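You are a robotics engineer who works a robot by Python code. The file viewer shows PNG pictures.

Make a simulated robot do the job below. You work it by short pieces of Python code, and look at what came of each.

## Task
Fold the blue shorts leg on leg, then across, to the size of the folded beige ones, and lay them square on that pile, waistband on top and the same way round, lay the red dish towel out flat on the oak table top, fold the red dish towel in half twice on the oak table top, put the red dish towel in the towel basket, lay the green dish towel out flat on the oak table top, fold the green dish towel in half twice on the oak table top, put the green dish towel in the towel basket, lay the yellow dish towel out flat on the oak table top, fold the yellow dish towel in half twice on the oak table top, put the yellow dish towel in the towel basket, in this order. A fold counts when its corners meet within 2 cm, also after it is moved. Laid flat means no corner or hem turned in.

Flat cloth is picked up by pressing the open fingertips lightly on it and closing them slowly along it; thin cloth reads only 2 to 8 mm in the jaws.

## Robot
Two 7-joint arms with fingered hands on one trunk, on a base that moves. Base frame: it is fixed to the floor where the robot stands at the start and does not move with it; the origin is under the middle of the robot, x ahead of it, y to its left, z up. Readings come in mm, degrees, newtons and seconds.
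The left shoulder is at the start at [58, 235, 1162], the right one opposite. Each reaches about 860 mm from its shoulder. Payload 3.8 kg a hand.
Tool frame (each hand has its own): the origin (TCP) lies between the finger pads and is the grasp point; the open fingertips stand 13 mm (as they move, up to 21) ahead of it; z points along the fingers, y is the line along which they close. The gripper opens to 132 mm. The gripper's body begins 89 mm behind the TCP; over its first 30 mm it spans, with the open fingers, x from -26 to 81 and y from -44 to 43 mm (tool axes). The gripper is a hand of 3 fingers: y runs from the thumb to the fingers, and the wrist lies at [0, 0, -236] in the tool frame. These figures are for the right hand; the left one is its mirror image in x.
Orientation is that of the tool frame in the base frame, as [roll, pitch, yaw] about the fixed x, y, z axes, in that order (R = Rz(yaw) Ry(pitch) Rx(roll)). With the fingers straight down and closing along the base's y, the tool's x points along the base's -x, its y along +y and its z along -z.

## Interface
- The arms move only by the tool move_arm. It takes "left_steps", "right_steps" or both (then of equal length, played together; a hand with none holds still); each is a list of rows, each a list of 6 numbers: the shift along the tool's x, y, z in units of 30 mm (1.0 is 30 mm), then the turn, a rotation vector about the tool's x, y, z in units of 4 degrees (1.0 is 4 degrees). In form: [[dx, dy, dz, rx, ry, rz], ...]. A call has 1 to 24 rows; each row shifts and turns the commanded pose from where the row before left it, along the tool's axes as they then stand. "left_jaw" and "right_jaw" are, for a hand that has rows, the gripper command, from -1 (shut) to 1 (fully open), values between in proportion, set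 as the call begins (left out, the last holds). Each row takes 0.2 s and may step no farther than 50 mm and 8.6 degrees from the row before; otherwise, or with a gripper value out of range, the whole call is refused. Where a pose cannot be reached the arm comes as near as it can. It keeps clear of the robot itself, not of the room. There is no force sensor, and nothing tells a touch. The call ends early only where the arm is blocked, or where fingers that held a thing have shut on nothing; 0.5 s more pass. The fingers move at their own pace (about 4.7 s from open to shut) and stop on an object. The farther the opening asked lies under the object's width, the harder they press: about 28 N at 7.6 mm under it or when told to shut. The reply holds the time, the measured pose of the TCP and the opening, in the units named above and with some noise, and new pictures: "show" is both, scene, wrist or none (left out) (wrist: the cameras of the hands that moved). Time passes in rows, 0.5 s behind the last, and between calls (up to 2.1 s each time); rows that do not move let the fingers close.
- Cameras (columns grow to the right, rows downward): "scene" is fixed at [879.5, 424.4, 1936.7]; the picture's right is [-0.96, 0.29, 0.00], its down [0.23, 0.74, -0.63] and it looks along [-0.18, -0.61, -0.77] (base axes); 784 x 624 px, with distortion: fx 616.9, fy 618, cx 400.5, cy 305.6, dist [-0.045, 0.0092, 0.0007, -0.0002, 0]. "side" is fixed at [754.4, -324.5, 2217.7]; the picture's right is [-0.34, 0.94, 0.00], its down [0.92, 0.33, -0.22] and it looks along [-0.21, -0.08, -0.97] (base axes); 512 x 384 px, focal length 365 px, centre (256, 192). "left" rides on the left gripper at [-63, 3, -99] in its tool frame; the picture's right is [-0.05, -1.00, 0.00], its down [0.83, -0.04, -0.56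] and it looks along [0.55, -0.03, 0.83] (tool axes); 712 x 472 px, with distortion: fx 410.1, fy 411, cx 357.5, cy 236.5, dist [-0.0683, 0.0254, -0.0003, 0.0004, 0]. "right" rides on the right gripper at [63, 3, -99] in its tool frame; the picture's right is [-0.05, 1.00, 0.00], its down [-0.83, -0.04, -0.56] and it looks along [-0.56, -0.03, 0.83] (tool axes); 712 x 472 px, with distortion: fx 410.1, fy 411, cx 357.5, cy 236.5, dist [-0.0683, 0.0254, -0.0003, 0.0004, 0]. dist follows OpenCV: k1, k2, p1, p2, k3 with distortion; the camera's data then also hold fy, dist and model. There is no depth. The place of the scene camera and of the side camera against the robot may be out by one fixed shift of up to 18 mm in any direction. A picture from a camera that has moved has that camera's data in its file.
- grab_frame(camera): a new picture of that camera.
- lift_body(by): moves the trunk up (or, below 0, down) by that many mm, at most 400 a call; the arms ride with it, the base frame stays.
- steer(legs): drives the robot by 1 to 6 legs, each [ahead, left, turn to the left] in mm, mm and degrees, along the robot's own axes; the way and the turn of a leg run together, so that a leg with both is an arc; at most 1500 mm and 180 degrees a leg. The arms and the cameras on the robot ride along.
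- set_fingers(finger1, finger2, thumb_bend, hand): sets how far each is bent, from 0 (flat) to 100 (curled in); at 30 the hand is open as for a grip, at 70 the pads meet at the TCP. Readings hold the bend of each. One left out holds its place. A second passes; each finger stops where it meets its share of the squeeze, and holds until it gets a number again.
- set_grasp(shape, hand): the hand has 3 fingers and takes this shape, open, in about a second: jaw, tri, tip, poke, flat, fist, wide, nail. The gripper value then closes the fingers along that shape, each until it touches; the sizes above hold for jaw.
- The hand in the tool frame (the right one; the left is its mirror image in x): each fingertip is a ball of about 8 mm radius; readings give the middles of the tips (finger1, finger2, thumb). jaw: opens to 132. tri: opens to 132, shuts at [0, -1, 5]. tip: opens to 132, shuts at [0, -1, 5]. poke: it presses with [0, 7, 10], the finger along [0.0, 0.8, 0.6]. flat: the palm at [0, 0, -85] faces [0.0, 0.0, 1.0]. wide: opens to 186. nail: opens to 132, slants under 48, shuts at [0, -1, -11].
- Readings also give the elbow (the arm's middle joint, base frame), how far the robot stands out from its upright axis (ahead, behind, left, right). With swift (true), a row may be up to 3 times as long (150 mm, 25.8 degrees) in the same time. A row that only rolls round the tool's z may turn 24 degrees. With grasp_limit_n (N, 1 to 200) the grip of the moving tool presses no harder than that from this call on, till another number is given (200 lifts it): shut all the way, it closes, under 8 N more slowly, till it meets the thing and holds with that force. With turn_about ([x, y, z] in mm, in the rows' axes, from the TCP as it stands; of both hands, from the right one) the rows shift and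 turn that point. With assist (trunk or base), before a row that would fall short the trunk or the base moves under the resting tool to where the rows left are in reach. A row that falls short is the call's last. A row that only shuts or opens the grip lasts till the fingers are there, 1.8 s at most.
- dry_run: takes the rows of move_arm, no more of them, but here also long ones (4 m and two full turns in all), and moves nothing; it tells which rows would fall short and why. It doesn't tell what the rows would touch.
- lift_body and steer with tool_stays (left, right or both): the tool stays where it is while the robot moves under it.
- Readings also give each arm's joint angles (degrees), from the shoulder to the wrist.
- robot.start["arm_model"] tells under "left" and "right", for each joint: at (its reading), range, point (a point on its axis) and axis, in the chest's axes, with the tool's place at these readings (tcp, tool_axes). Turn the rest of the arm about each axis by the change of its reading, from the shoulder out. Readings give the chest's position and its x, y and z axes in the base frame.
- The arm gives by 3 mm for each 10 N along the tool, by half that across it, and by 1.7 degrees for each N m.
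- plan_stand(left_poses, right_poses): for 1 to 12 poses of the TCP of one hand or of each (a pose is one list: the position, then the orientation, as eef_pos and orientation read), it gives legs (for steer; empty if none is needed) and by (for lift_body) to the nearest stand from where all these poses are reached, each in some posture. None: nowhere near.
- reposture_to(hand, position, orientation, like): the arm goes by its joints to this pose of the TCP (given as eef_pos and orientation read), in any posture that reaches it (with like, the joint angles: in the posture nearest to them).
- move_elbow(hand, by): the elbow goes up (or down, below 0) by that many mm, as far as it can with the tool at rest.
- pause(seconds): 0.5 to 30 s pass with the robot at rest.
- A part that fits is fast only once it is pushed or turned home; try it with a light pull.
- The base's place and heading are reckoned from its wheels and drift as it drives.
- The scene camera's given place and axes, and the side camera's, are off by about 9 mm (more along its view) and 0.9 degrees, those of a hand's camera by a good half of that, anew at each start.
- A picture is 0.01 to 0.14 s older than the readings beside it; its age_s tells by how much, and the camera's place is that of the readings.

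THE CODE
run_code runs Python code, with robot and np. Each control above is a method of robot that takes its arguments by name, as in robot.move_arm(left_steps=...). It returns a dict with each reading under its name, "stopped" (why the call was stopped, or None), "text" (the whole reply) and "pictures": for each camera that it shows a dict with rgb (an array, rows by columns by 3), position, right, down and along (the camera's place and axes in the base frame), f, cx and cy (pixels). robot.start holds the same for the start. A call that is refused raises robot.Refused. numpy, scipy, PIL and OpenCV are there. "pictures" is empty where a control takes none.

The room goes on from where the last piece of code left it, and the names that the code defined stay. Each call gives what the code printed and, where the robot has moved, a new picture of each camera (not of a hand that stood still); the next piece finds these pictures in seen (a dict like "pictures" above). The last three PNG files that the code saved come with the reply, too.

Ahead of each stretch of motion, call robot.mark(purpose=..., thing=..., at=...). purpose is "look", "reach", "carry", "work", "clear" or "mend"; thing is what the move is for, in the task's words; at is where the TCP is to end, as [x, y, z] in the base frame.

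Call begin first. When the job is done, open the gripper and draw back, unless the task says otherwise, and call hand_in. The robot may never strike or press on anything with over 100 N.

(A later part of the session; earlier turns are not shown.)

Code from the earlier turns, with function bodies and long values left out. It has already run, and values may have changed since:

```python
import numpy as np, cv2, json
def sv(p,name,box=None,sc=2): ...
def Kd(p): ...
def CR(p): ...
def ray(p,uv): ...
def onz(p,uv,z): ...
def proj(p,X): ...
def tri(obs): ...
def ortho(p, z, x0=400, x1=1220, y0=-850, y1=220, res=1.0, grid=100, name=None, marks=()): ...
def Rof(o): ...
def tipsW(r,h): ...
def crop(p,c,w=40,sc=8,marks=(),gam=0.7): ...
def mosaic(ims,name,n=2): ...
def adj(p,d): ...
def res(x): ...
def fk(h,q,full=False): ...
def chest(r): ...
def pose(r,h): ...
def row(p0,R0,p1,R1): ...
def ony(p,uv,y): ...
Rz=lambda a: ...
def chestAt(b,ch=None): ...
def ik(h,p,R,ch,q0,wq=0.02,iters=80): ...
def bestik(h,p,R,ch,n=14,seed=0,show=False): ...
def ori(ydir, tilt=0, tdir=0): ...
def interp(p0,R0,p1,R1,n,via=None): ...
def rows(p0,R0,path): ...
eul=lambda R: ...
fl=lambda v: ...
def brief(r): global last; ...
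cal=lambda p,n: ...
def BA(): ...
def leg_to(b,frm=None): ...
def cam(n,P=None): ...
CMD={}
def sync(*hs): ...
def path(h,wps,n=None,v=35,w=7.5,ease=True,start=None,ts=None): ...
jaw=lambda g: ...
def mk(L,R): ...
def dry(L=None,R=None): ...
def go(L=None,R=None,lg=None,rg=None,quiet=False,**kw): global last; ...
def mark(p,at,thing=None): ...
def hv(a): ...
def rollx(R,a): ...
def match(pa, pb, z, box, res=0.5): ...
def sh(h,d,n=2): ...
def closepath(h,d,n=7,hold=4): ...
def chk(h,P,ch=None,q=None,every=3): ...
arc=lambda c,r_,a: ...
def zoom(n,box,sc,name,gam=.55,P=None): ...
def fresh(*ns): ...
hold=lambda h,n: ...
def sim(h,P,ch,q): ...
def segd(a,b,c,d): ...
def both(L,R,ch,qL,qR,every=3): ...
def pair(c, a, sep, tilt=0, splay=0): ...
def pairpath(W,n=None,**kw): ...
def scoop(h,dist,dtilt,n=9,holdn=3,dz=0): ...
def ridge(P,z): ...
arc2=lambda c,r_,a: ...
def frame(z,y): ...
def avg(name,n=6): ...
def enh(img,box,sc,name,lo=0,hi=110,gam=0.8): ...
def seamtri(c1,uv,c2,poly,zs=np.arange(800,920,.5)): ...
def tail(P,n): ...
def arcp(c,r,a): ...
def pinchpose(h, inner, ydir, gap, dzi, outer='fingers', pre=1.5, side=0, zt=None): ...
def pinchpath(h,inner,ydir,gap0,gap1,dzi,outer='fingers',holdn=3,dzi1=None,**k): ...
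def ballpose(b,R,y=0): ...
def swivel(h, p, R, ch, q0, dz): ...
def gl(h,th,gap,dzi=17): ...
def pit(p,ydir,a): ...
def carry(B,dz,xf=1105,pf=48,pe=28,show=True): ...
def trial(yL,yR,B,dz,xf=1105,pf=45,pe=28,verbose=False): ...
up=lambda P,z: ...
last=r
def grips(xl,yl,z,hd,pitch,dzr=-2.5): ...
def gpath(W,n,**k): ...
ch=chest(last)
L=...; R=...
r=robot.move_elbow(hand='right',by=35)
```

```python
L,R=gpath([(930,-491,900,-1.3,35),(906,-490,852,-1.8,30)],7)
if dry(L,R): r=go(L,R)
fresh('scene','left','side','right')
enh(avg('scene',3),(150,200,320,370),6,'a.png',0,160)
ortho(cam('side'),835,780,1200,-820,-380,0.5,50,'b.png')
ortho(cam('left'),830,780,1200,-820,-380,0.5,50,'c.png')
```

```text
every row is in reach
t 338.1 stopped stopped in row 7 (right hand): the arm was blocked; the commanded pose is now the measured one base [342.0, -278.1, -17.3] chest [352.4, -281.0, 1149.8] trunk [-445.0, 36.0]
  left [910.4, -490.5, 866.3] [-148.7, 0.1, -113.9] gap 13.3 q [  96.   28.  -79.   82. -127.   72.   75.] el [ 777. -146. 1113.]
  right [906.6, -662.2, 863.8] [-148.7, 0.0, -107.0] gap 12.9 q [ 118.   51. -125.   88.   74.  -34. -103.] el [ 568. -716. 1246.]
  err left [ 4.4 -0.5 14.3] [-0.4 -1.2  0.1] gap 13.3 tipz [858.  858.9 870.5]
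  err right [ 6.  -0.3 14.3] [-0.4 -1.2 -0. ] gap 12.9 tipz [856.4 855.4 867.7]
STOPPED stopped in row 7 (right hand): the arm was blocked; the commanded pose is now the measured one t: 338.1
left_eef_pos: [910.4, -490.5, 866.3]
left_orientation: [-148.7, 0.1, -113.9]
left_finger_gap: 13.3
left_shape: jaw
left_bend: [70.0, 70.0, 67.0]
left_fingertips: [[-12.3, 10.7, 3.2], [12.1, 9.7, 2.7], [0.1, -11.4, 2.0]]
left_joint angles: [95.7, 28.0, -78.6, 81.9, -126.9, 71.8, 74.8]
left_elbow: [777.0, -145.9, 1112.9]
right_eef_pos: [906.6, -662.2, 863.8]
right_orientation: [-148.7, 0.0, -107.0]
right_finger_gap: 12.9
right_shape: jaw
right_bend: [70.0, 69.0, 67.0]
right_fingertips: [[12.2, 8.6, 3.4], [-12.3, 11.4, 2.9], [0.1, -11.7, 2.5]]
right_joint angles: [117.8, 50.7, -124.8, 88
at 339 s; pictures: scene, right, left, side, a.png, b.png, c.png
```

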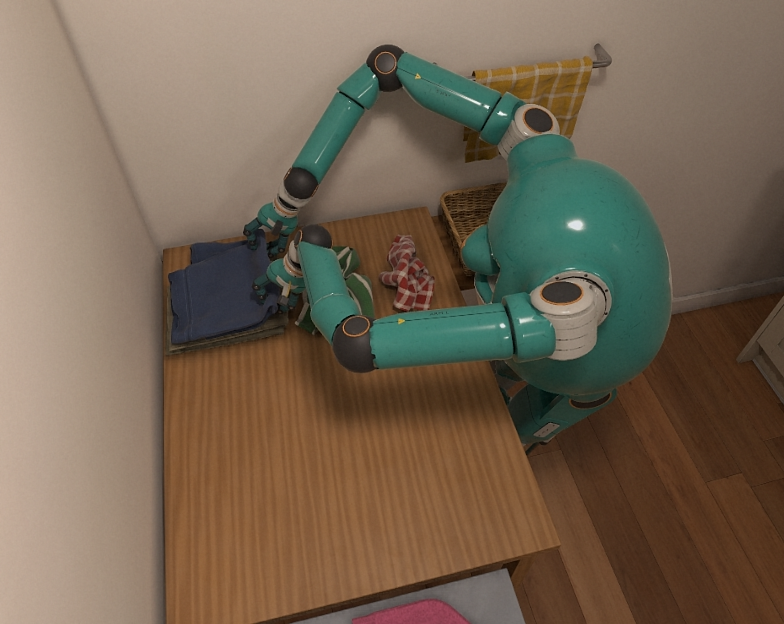

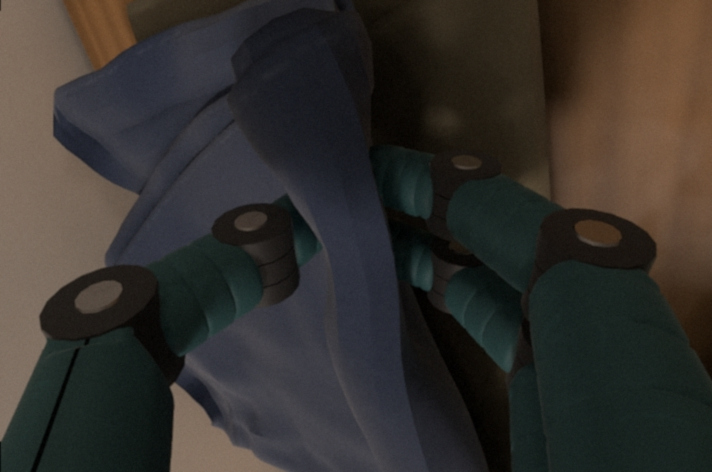

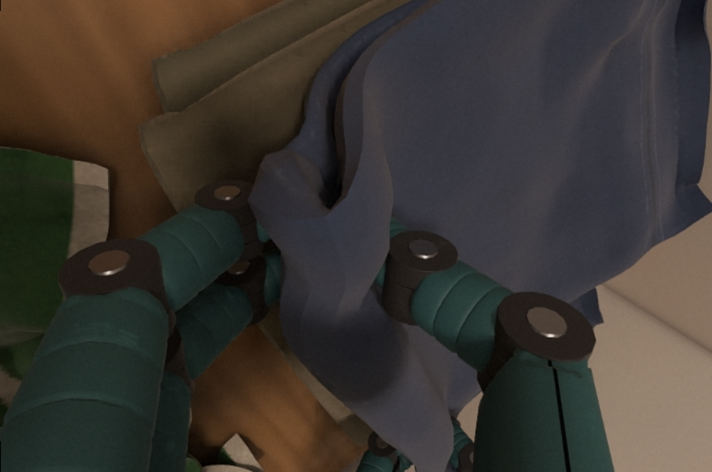

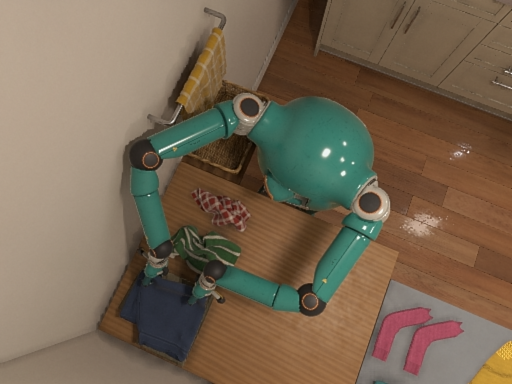

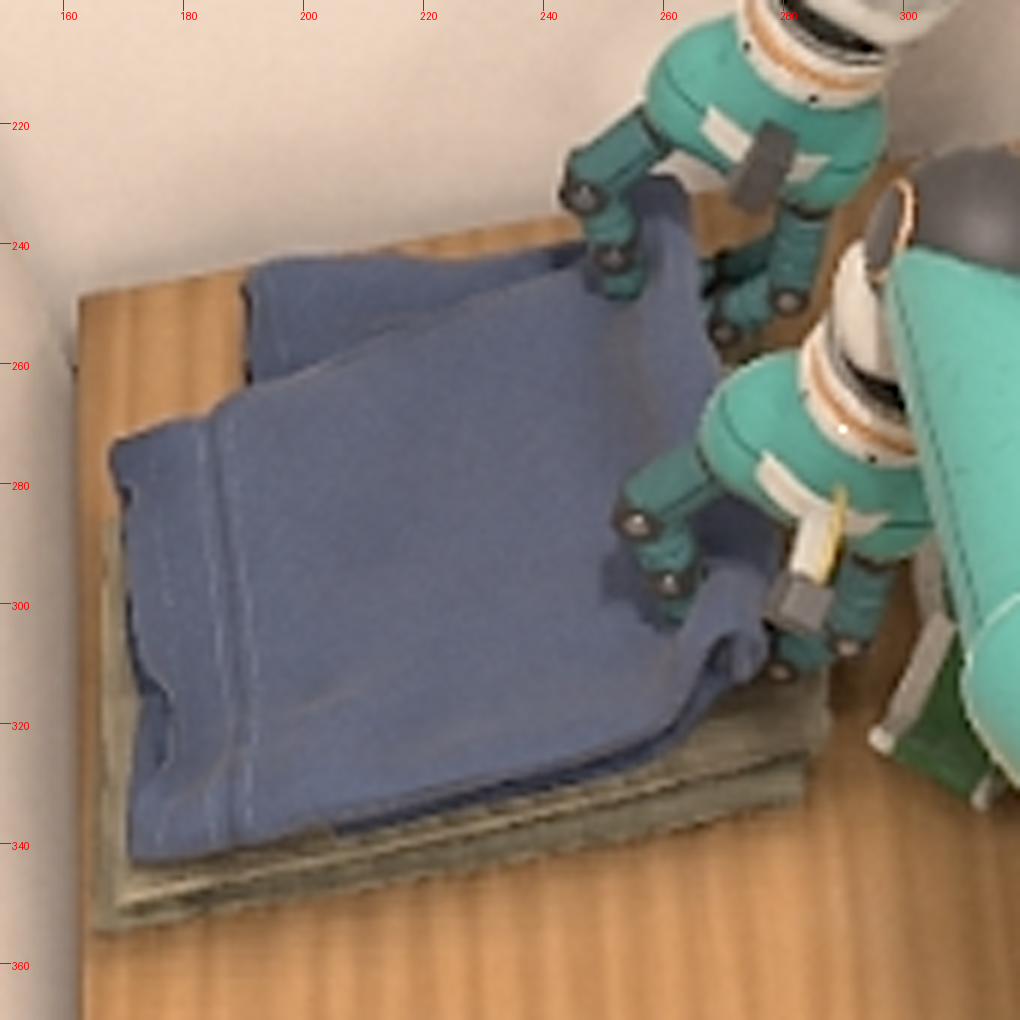

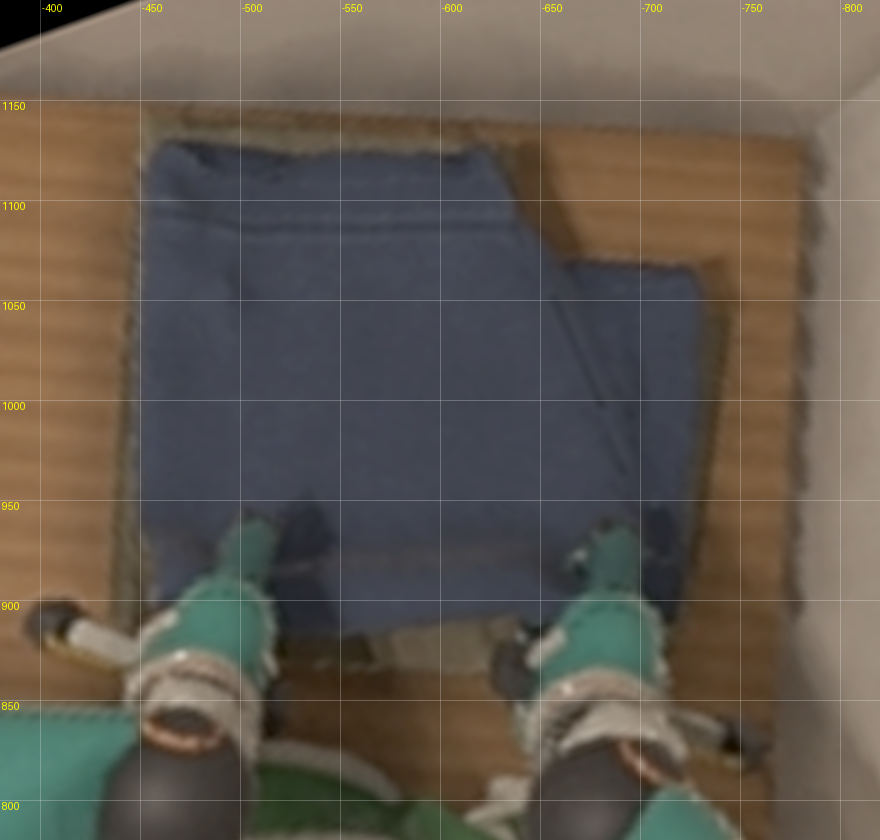

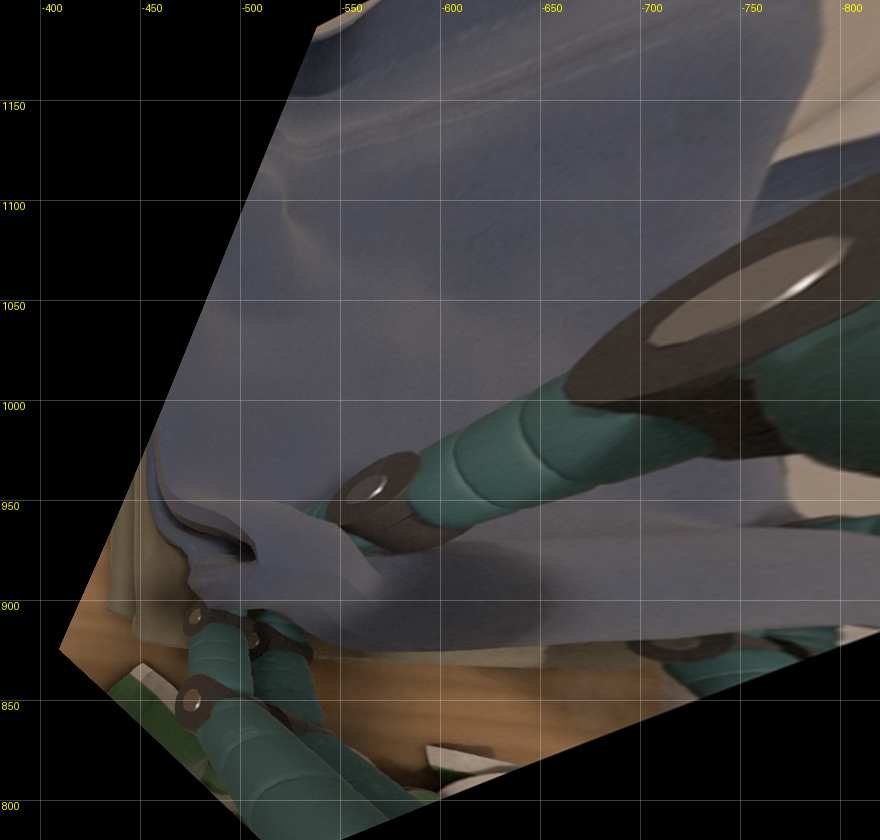

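```python
print(last['text'][600:])
b0=np.array(last['robot x, y, heading'])
for B in((300,-230,-17.3),(280,-240,-17.3),(310,-210,-20),(290,-220,-22)):
    qL=np.array(last['left_joint angles']);qR=np.array(last['right_joint angles'])
    for t in np.linspace(0,1,6)[1:]:
        ch=chestAt(b0+(np.array(B)-b0)*t)
        qL,eL,elL=ik('left',*CMD['left'],ch,qL);qR,eR,elR=ik('right',*CMD['right'],ch,qR)
    p,Rm=CMD['right'];q2,e2,el2=ik('right',p+[-55,0,0],Rm,ch,qR);q3,e3,el3=swivel('right',p+[-55,0,0],Rm,ch,q2,-60)
    print(B,round(eL),qL.round(),round(eR),qR.round(),elR.round(),el2.round(),q3.round(),el3.round())
```

```text
.0, 74.1, -34.2, -103.1]
right_elbow: [568.1, -716.0, 1245.7]
left joints allow a turn about the tool's z of: [260.0, -120.0]
right joints allow a turn about the tool's z of: [290.0, -70.0]
trunk travel left (down, up): [-445.0, 36.0]
robot x, y, heading: [342.0, -278.1, -17.3]
stands out: [690.0, 280.0, 320.0, 430.0]
chest position: [352.4, -281.0, 1149.8]
chest axes: [[0.9161, -0.2874, -0.2794], [0.2993, 0.9542, -0.0002], [0.2667, -0.0835, 0.9602]]
stopped in row 7 (right hand): the arm was blocked; the commanded pose is now the measured one
(300, -230, -17.3) 0 [  99.   17.  -77.   59. -123.   66.   63.] 0 [ 113.   49. -121.   72.   90.  -33. -126.] [ 535. -667. 1218.] [ 505. -691. 1247.] [ 100.   62.  -98.   89.   68.  -46. -118.] [ 480. -728. 1186.]
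(280, -240, -17.3) 0 [  98.   18.  -77.   56. -122.   64.   59.] 0 [ 111.   45. -119.   65.   94.  -35. -130.] [ 527. -664. 1206.] [ 499. -689. 1240.] [ 100.   58.  -97.   84.   69.  -47. -119.] [ 476. -725. 1179.]
(310, -210, -20) 0 [  98.   18.  -77.   60. -124.   67.   66.] 0 [ 112.   48. -120.   69.   93.  -33. -132.] [ 529. -654. 1211.] [ 498. -677. 1243.] [ 100.   61.  -97.   86.   70.  -46. -122.] [ 472. -712. 1181.]
(290, -220, -22) 0 [  97.   22.  -77.   61. -123.   67.   65.] 0 [ 109.   41. -115.   59.   98.  -36. -138.] [ 518. -644. 1191.] [ 488. -672. 1230.] [  99.   54.  -95.   79.   72.  -47. -126.] [ 465. -705. 1169.]
at 339 s; pictures: none, as the robot has not moved
```

```python
def toq3(p,Rm,ch,q,t):
    for k in range(60):
        if abs(q[2]-t)<2: break
        q,e,el=swivel('right',p,Rm,ch,q,-3 if q[2]<t else 3)
    return ik('right',p,Rm,ch,q)
for B in((342,-215,-17.3),(342,-200,-22),(342,-190,-26),(342,-215,-26),(342,-180,-30)):
    qL=np.array(last['left_joint angles']);qR=np.array(last['right_joint angles'])
    for t in np.linspace(0,1,6)[1:]:
        ch=chestAt(b0+(np.array(B)-b0)*t)
        qL,eL,elL=ik('left',*CMD['left'],ch,qL);qR,eR,elR=ik('right',*CMD['right'],ch,qR)
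    p,Rm=CMD['right'];q2,e2,el2=ik('right',p+[-45,0,0],Rm,ch,qR);q3,e3,el3=toq3(p+[-45,0,0],Rm,ch,q2,-115)
    print(B,round(eL),qL.round(),round(eR),qR.round(),elR.round(),el2.round(),q3.round(),el3.round(),round(np.linalg.norm(el3-[441,-710,1197])))
```

```text
(342, -215, -17.3) 0 [  99.   16.  -78.   65. -125.   70.   70.] 0 [ 116.   56. -126.   83.   82.  -30. -117.] [ 550. -676. 1239.] [ 523. -696. 1254.] [ 111.   65. -117.   95.   68.  -37. -110.] [ 510. -714. 1230.] 76
(342, -200, -22) 0 [  98.   20.  -78.   68. -126.   71.   73.] 0 [ 114.   50. -122.   75.   89.  -31. -127.] [ 537. -657. 1223.] [ 510. -676. 1246.] [ 111.   59. -116.   88.   74.  -35. -118.] [ 499. -691. 1225.] 67
(342, -190, -26) 0 [  97.   24.  -78.   71. -126.   72.   76.] 0 [ 112.   45. -118.   68.   94.  -33. -136.] [ 526. -642. 1208.] [ 500. -661. 1235.] [ 112.   53. -117.   82.   81.  -33. -124.] [ 493. -671. 1222.] 70
(342, -215, -26) 0 [  96.   29.  -78.   78. -127.   73.   78.] 0 [ 113.   43. -119.   71.   91.  -33. -129.] [ 532. -659. 1215.] [ 507. -678. 1240.] [ 113.   52. -116.   85.   77.  -35. -118.] [ 498. -690. 1223.] 66
(342, -180, -30) 0 [  96.   28.  -78.   74. -126.   74.   78.] 0 [ 109.   39. -113.   60.   99.  -35. -145.] [ 517. -623. 1189.] [ 489. -646. 1220.] [ 112.   47. -115.   75.   87.  -33. -132.] [ 485. -651. 1212.] 75
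at 339 s; pictures: none, as the robot has not moved
```

```python
enh(avg('side',4),(110,80,240,210),7,'a.png',0,220)
enh(avg('scene',4),(340,20,540,170),5,'b.png',0,220)
S_,D_=cam('scene'),cam('side')
print(tri([(S_,(386.5,68)),(D_,(146,156))]))
pp,RR,ps,ax=fk('right',np.array(last['right_joint angles']),True);ch=chest(last);print((ch[0]+ps@ch[1].T).round())
```

```text
(array([ 567.9, -712.2, 1248. ]), [1.1713762144076567, 1.17137621440781])
[[ 319. -453. 1144.]
 [ 325. -518. 1167.]
 [ 392. -581. 1196.]
 [ 568. -716. 1247.]
 [ 652. -700. 1195.]
 [ 789. -626. 1066.]
 [ 817. -634. 1019.]]
at 339 s; pictures: a.png, b.png
```

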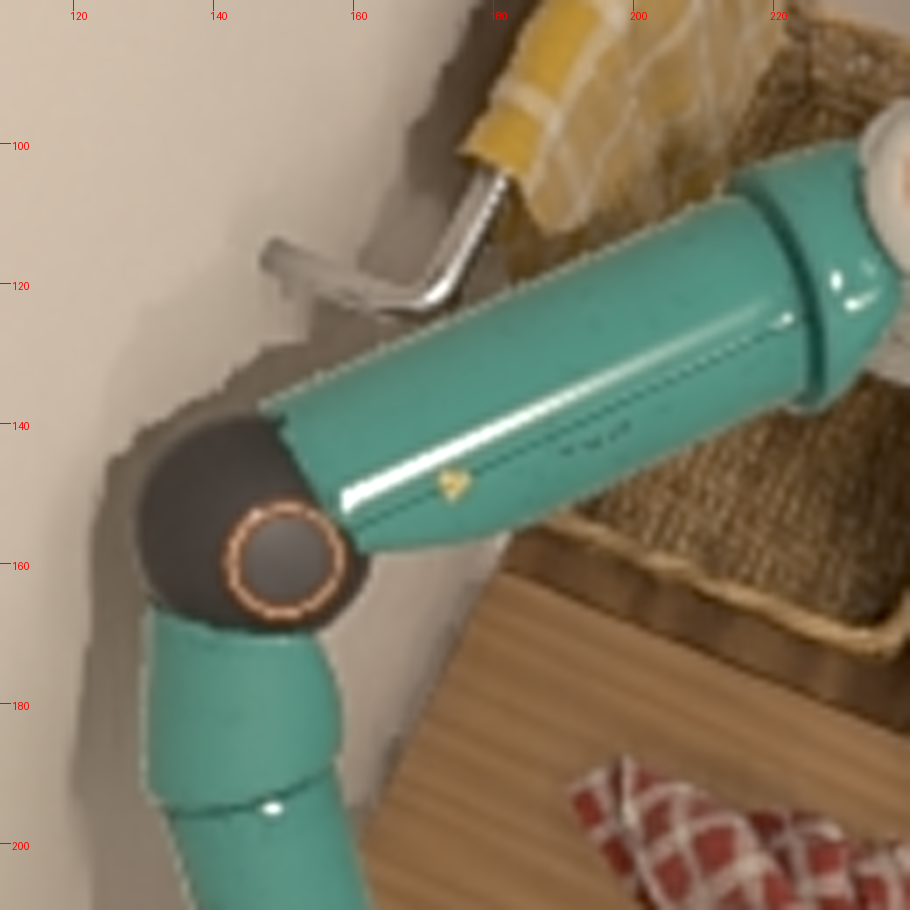

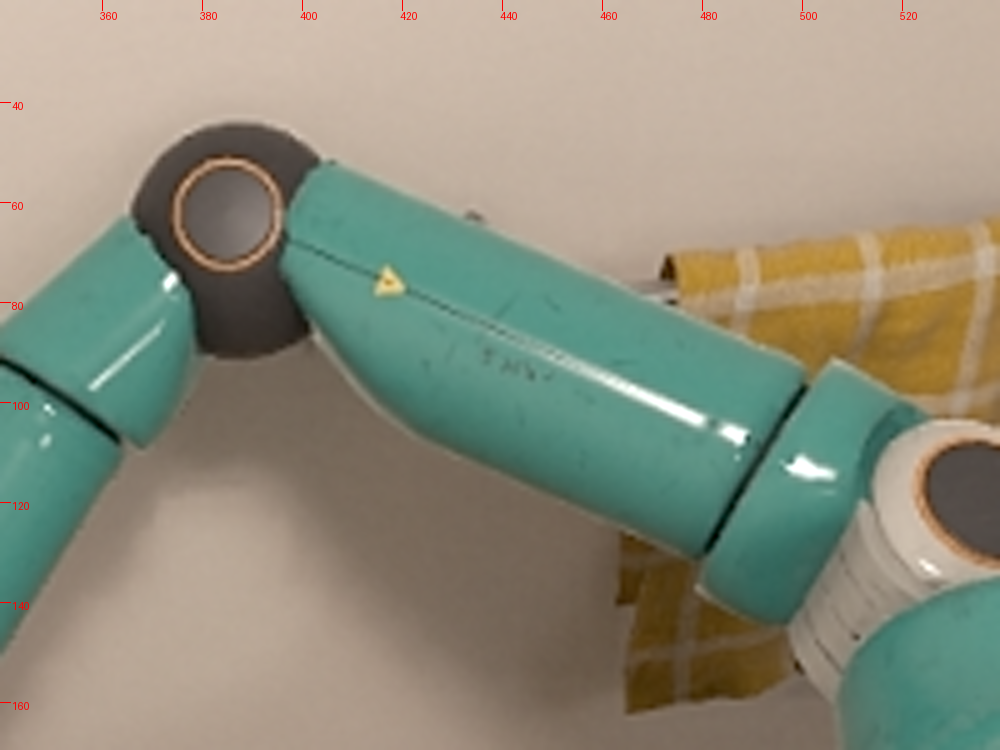

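```python
mark('mend',CMD['right'][0])
r=robot.move_elbow(hand='right',by=35);brief(r);sync()
def aboutwrist(h,ydir,pitch,d=(0,0,0)):
    p,Rm=CMD[h];w=p-236*Rm[:,2]+np.array(d);R2=ori(ydir,pitch,ydir-180);return (w+236*R2[:,2],R2)
relL=aboutwrist('left',156.2,23,(0,0,8));relR=aboutwrist('right',163,23,(0,0,8))
print(relL[0],relR[0])
L=path('left',[relL],n=10,ease=False);R=path('right',[relR],n=10,ease=False)
o=sim('right',R,chest(last),np.array(last['right_joint angles']));print(o[-1][1].round(),o[-1][2].round())
```

```text
t 339.9 stopped None base [342.0, -278.0, -17.3] chest [351.8, -281.2, 1150.2] trunk [-445.0, 36.0]
  left [910.3, -490.7, 866.0] [-148.8, 0.1, -113.9] gap 13.3 q [  96.   28.  -79.   82. -127.   72.   75.] el [ 776. -146. 1113.]
  right [906.3, -662.5, 863.3] [-148.6, 0.1, -107.0] gap 12.9 q [ 126.   43. -142.   88.   80.  -22.  -97.] el [ 585. -673. 1279.]
[ 882.8 -478.7  858.6] [ 876.8 -653.8  855.5]
[ 126.   45. -140.   88.   99.  -27. -116.] [ 580. -680. 1281.]
at 340 s; pictures: scene, side
```

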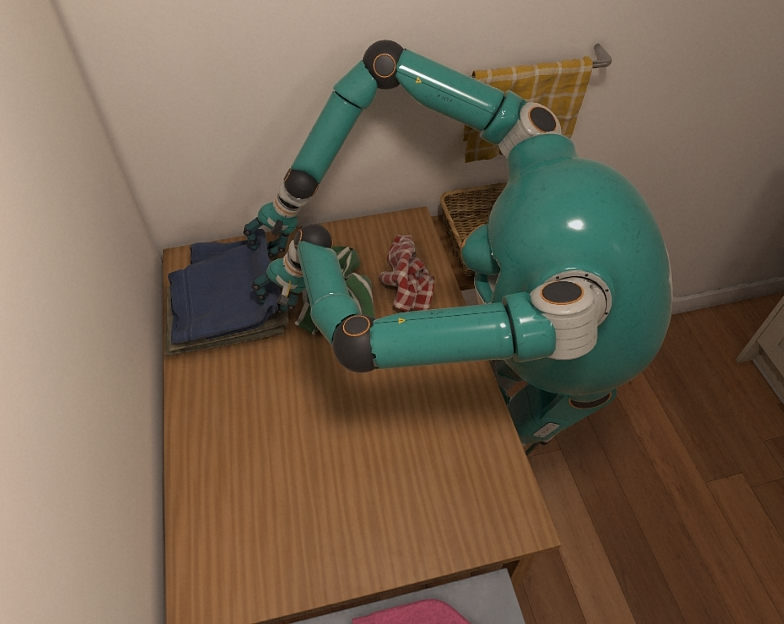

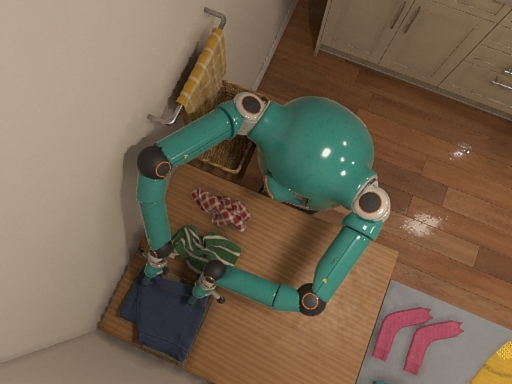

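```python
relL=aboutwrist('left',156.2,27,(0,0,6));relR=aboutwrist('right',163,27,(0,0,6))
mark('clear',relL[0])
r=go(path('left',[relL],n=3,ease=False),path('right',[relR],n=3,ease=False),lg=90,rg=90)
```

```text
t 341.0 stopped None base [342.0, -278.0, -17.3] chest [352.0, -281.0, 1150.1] trunk [-445.0, 36.0]
  left [895.9, -484.5, 864.8] [-153.0, 0.0, -113.9] gap 87.0 q [  96.   28.  -78.   82. -122.   74.   73.] el [ 777. -145. 1115.]
  right [891.9, -657.4, 861.0] [-153.1, 0.1, -107.0] gap 88.1 q [ 124.   46. -135.   88.   89.  -28. -109.] el [ 577. -691. 1272.]
  err left [-0.5  0.2  1.2] [-0.  -0.  -0.1] gap 87.0 tipz [836.4 836.5 886.4]
  err right [0.8 0.8 0.5] [0.1 0.1 0. ] gap 88.1 tipz [832.4 832.9 881.7]
at 341 s; pictures: scene, right, left, side
```

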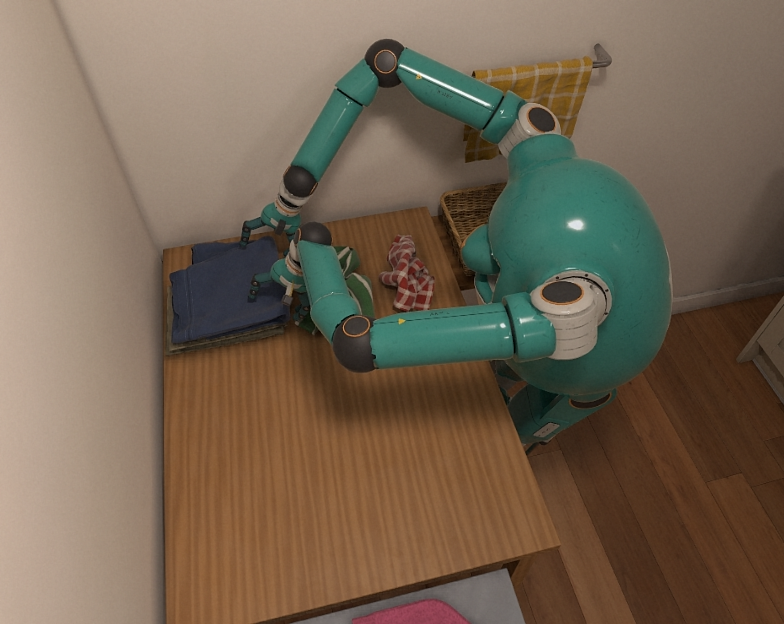

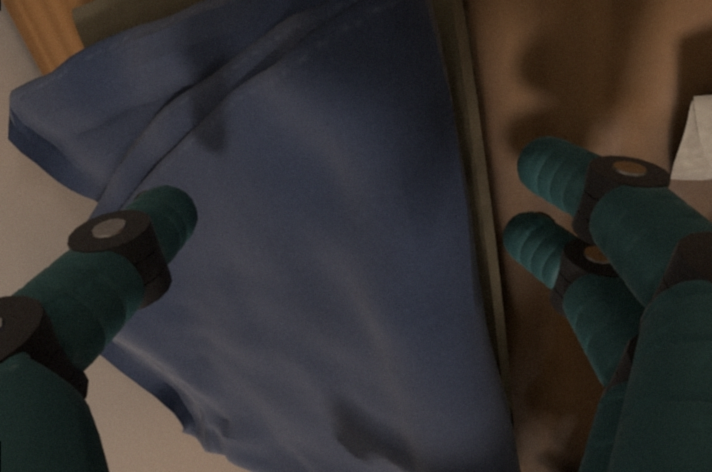

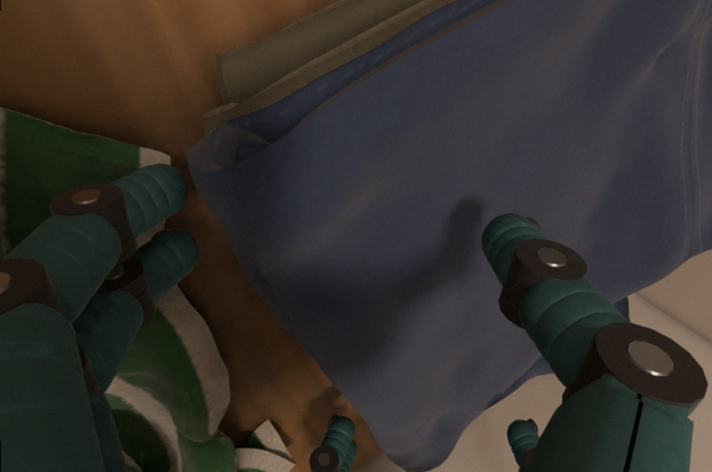

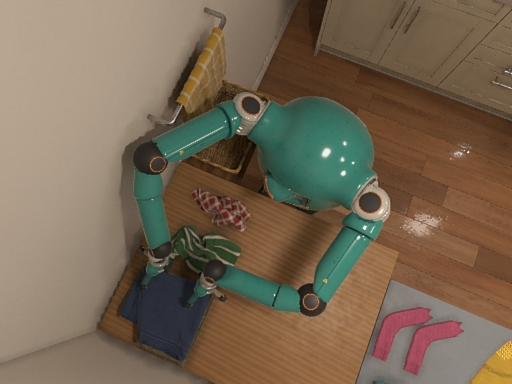

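```python
enh(avg('right',5),(0,0,330,240),3.2,'a.png',0,90)
enh(avg('scene',5),(150,220,310,365),6.5,'b.png',0,160)
enh(avg('side',5),(105,255,225,375),8,'c.png',0,170)
```

```text
at 341 s; pictures: a.png, b.png, c.png
```

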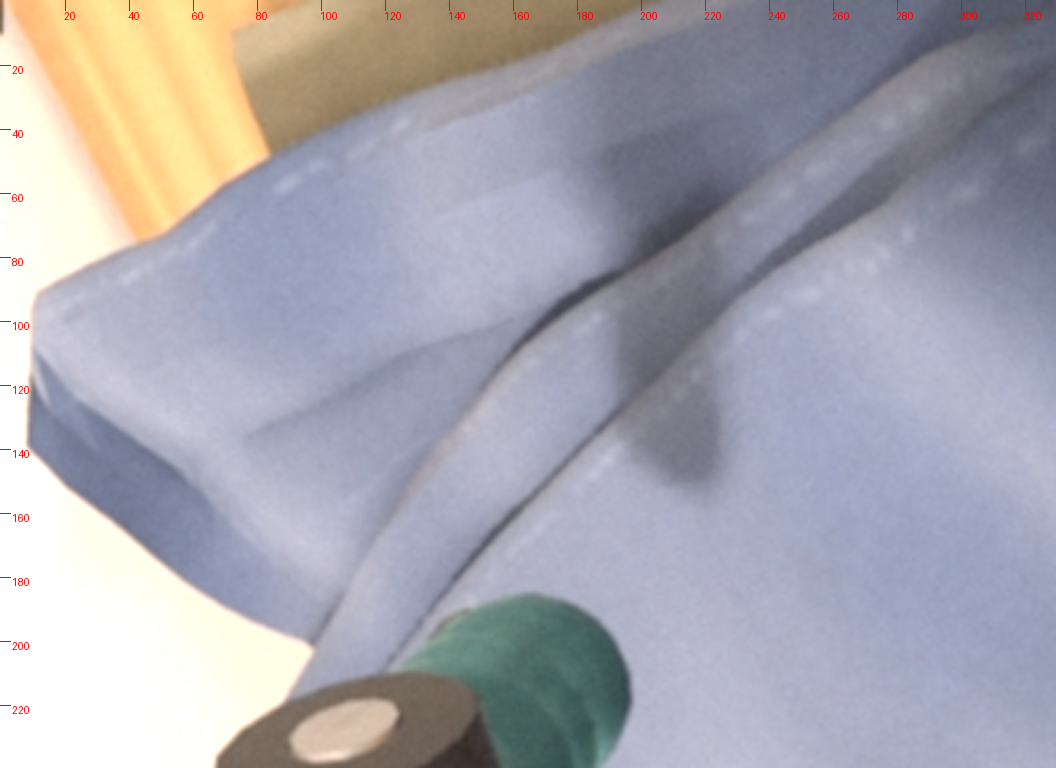

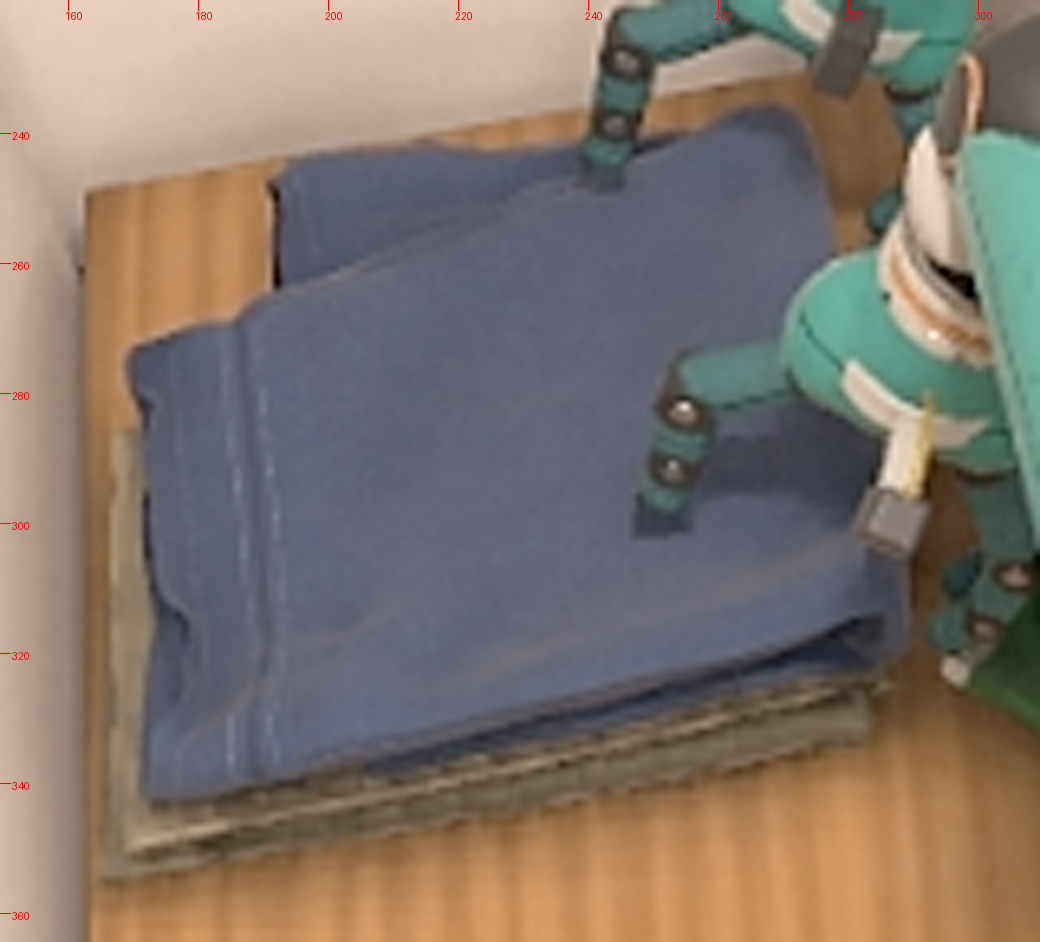

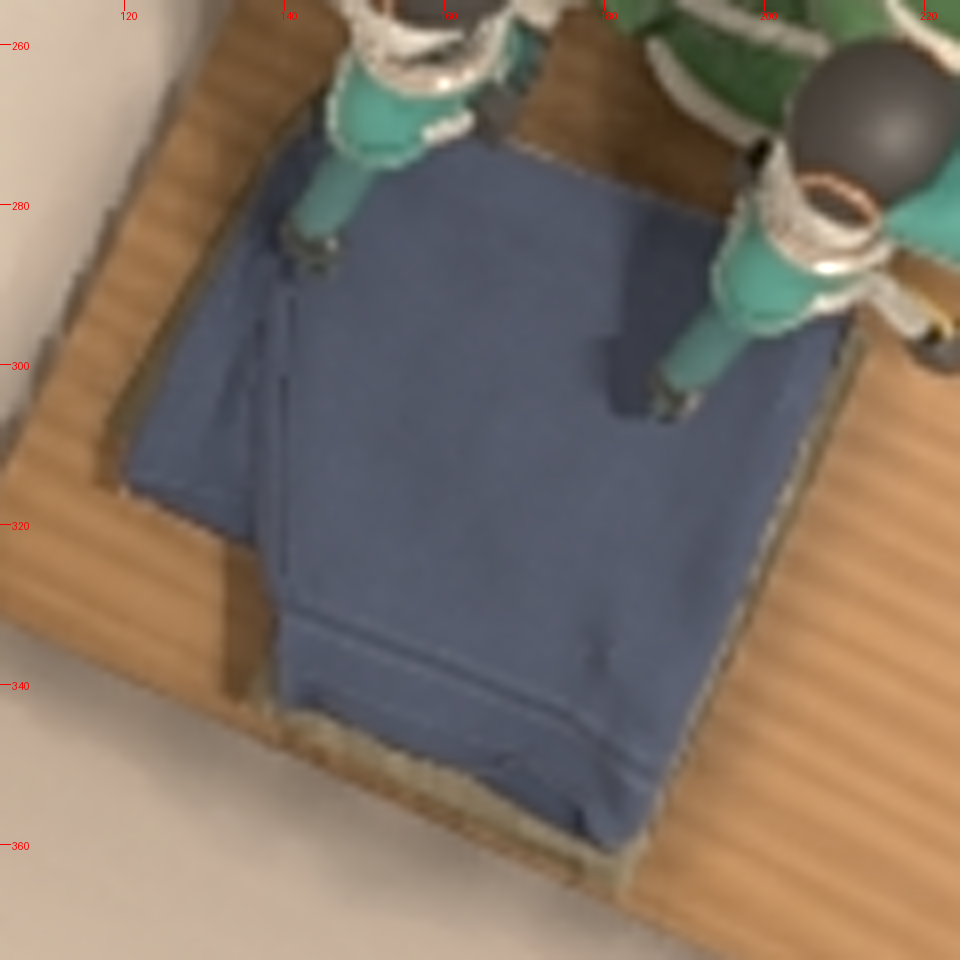

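```python
S_,D_,L_,R_=cam('scene'),cam('side'),cam('left'),cam('right')
print(R_['position'],L_['position'])
print('hem outer top',tri([(S_,(191.5,246)),(D_,(120,315)),(R_,(12,92))]))
print('waist outer top',tri([(S_,(169.3,273.5)),(D_,(139.5,343))]))
print('waist centre',tri([(S_,(171.5,342)),(D_,(181,360.5))]))
print('beige waist outer',tri([(S_,(166.5,286)),(D_,(135.5,344))]))
print('beige hem', onz(R_,(73,10),812))
print('fold outer',onz(S_,(270,236),845),'fold centre',tri([(S_,(289,319)),(L_,(188,150))]))
print('inner hem', onz(S_,(205,338),825))
```

```text
[ 828.1 -699.3  943.5] [ 883.7 -404.   954.2]
hem outer top (array([1060.4, -725.9,  850.3]), [1.602697220459909, 4.386945908715754, 3.82933594516709])
waist outer top (array([1110.1, -610.1,  889.6]), [0.3836957211110892, 0.3836957211114631])
waist centre (array([1129.4, -463.2,  829.3]), [1.0300219855298192, 1.0300219855300166])
beige waist outer (array([1133.9, -636.1,  825.4]), [0.6034731346730144, 0.6034731346727901])
beige hem [1047.1 -756.6  812. ]
fold outer [ 872.5 -712.9  845. ] fold centre (array([ 872.9, -450.4,  834.8]), [0.588067289339416, 0.5880672893392932])
inner hem [1059.5 -457.5  825. ]
at 341 s; pictures: none, as the robot has not moved
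```

```python
def campos(h,P): return P[0]+P[1]@np.array([63 if h=='right' else -63,3,-99.])
wR=[pit((915,-650,905),163,33),pit((1035,-690,915),178,52)]
wL=[pit((905,-470,915),150,30),pit((1060,-435,910),112,35)]
R=path('right',wR,n=8);L=path('left',wL,n=8)
both(L,R,chest(last),np.array(last['left_joint angles']),np.array(last['right_joint angles']),1)
print(campos('right',R[-1]),campos('left',L[-1]))
for P in R:
    q=ik('right',*P,chest(last),last['right_joint angles'])[0];o=toq3(*P,chest(last),q,-115);print(o[0].round(),o[2].round())
dry(L,R)
```

```text
0 L 0 [ 898. -480.  885.] [  97.   31.  -77.   85. -122.   74.   72.] R 0 [ 896. -655.  875.] [ 126.   47. -136.   89.   86.  -29. -106.] elR [ 574. -689. 1281.] d 185
1 L 0 [ 904. -471.  914.] [  98.   35.  -76.   89. -120.   73.   68.] R 0 [ 908. -651.  899.] [ 128.   47. -136.   90.   84.  -29. -103.] elR [ 572. -684. 1293.] d 193
2 L 0 [ 915. -463.  915.] [  97.   38.  -75.   90. -119.   68.   60.] R 0 [ 923. -650.  907.] [ 128.   46. -136.   89.   78.  -27.  -99.] elR [ 573. -683. 1292.] d 214
3 L 0 [ 935. -456.  915.] [  96.   41.  -75.   88. -116.   63.   48.] R 0 [ 942. -653.  910.] [ 127.   46. -136.   87.   71.  -24.  -96.] elR [ 575. -685. 1285.] d 242
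4 L 0 [ 962. -449.  914.] [  95.   43.  -74.   83. -110.   57.   33.] R 0 [ 964. -660.  913.] [ 124.   46. -135.   83.   65.  -20.  -95.] elR [ 578. -689. 1273.] d 272
5 L 0 [ 996. -443.  913.] [  94.   42.  -72.   73. -101.   53.   13.] R 0 [ 990. -669.  914.] [ 121.   45. -133.   77.   60.  -16.  -95.] elR [ 583. -691. 1256.] d 305
6 L 0 [1037. -437.  911.] [ 93.  38. -68.  57. -90.  53. -11.] R 0 [1019. -682.  915.] [ 117.   44. -133.   69.   57.  -10.  -96.] elR [ 591. -689. 1234.] d 340
7 L 0 [1060. -435.  910.] [ 94.  33. -65.  44. -84.  56. -26.] R 0 [1035. -690.  915.] [ 116.   42. -134.   63.   59.   -5.  -97.] elR [ 598. -682. 1223.] d 357
[ 953.  -750.2  973.6] [1096.2 -356.5  989.4]
[ 115.   54. -116.   90.   77.  -42. -110.] [ 557. -731. 1238.]
[ 117.   54. -116.   90.   75.  -42. -107.] [ 556. -728. 1250.]
[ 117.   54. -116.   89.   71.  -40. -105.] [ 558. -726. 1249.]
[ 116.   54. -116.   87.   67.  -36. -106.] [ 559. -728. 1242.]
[ 114.   53. -116.   84.   63.  -31. -107.] [ 563. -727. 1234.]
[ 112.   51. -116.   78.   61.  -25. -109.] [ 568. -723. 1222.]
[ 110.   48. -117.   69.   64.  -18. -115.] [ 578. -715. 1208.]
[ 108.   46. -117.   63.   70.  -14. -123.] [ 584. -710. 1196.]
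every row is in reach
at 341 s; pictures: scene, side
```

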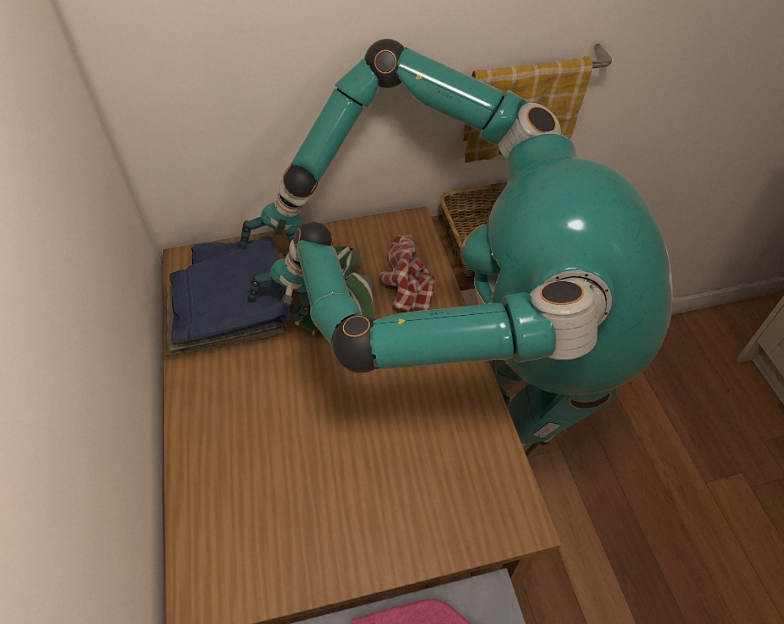

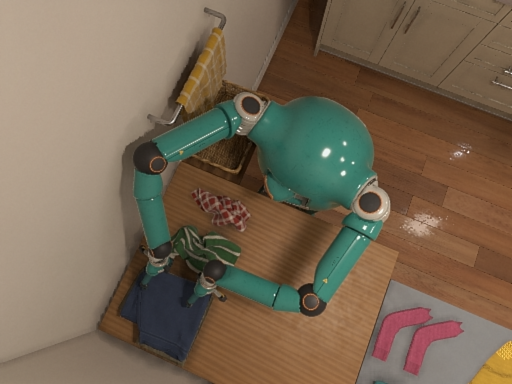

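```python
wR=[pit((905,-630,905),156,23),pit((930,-590,950),150,18)]
wL=[pit((910,-468,915),150,30),pit((1075,-445,915),104,42)]
R=path('right',wR,n=4,ease=False);R=tail(R,5);L=path('left',wL,n=9)
both(L,R,chest(last),np.array(last['left_joint angles']),np.array(last['right_joint angles']),2)
print(campos('right',R[-1]),campos('left',L[-1]))
for P in R[:4]:
    q=ik('right',*P,chest(last),last['right_joint angles'])[0];o=toq3(*P,chest(last),q,-110);print(o[0].round(),o[2].round())
dry(L,R)
```

```text
0 L 0 [ 899. -479.  885.] [  97.   31.  -77.   85. -122.   74.   71.] R 0 [ 898. -643.  886.] [ 126.   45. -133.   86.   97.  -34. -112.] elR [ 580. -679. 1284.] d 175
2 L 0 [ 922. -463.  915.] [  97.   39.  -75.   90. -120.   67.   59.] R 0 [ 917. -609.  930.] [ 128.   40. -128.   76.  111.  -47. -118.] elR [ 592. -651. 1292.] d 185
4 L 0 [ 962. -453.  915.] [  94.   44.  -74.   84. -112.   54.   34.] R 0 [ 930. -590.  950.] [ 128.   37. -125.   69.  117.  -53. -120.] elR [ 602. -632. 1289.] d 217
6 L 0 [1020. -447.  915.] [ 91.  41. -69.  65. -91.  48.  -7.] R 0 [ 930. -590.  950.] [ 128.   37. -125.   69.  117.  -53. -120.] elR [ 602. -632. 1289.] d 265
8 L 0 [1075. -445.  915.] [ 94.  27. -58.  27. -74.  57. -51.] R 0 [ 930. -590.  950.] [ 128.   37. -125.   69.  117.  -53. -120.] elR [ 602. -632. 1289.] d 312
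[ 869.5 -627.8 1043.2] [1119.6 -363.3  986.6]
[ 114.   52. -112.   86.   83.  -48. -112.] [ 565. -724. 1235.]
[ 117.   49. -111.   82.   90.  -53. -112.] [ 576. -705. 1248.]
[ 120.   45. -112.   77.   98.  -56. -114.] [ 588. -683. 1258.]
[ 122.   40. -111.   69.  104.  -61. -116.] [ 600. -658. 1262.]
every row is in reach
at 341 s; pictures: scene, side
```

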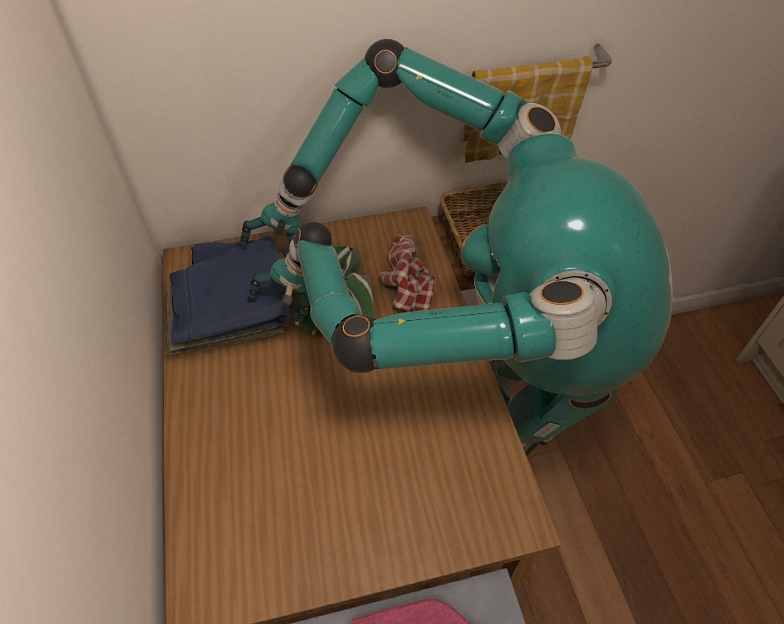

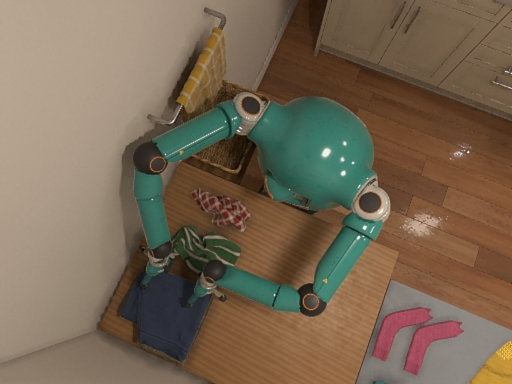

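```python
mark('clear',R[-1][0]);r=go(L,R)
enh(avg('left',5),(150,60,600,400),2.4,'a.png',0,110)
enh(avg('right',5),(0,0,450,340),2.4,'b.png',0,110)
```

```text
t 343.9 stopped None base [342.0, -278.0, -17.3] chest [352.5, -281.1, 1149.7] trunk [-445.0, 36.0]
  left [1074.1, -444.7, 915.1] [-137.9, -0.2, -165.9] gap 87.4 q [ 94.  28. -57.  28. -75.  58. -50.] el [ 777. -142. 1111.]
  right [930.8, -589.3, 950.1] [-162.0, 0.1, -119.8] gap 88.9 q [ 124.   39. -116.   69.  109.  -58. -118.] el [ 601. -649. 1272.]
  err left [-0.9  0.3  0.1] [-0.1  0.2  0.1] gap 87.4 tipz [875.8 876.  949. ]
  err right [0.8 0.7 0.1] [ 0.1 -0.   0.2] gap 88.9 tipz [928.7 929.3 963.4]
at 344 s; pictures: scene, right, left, side, a.png, b.png
```

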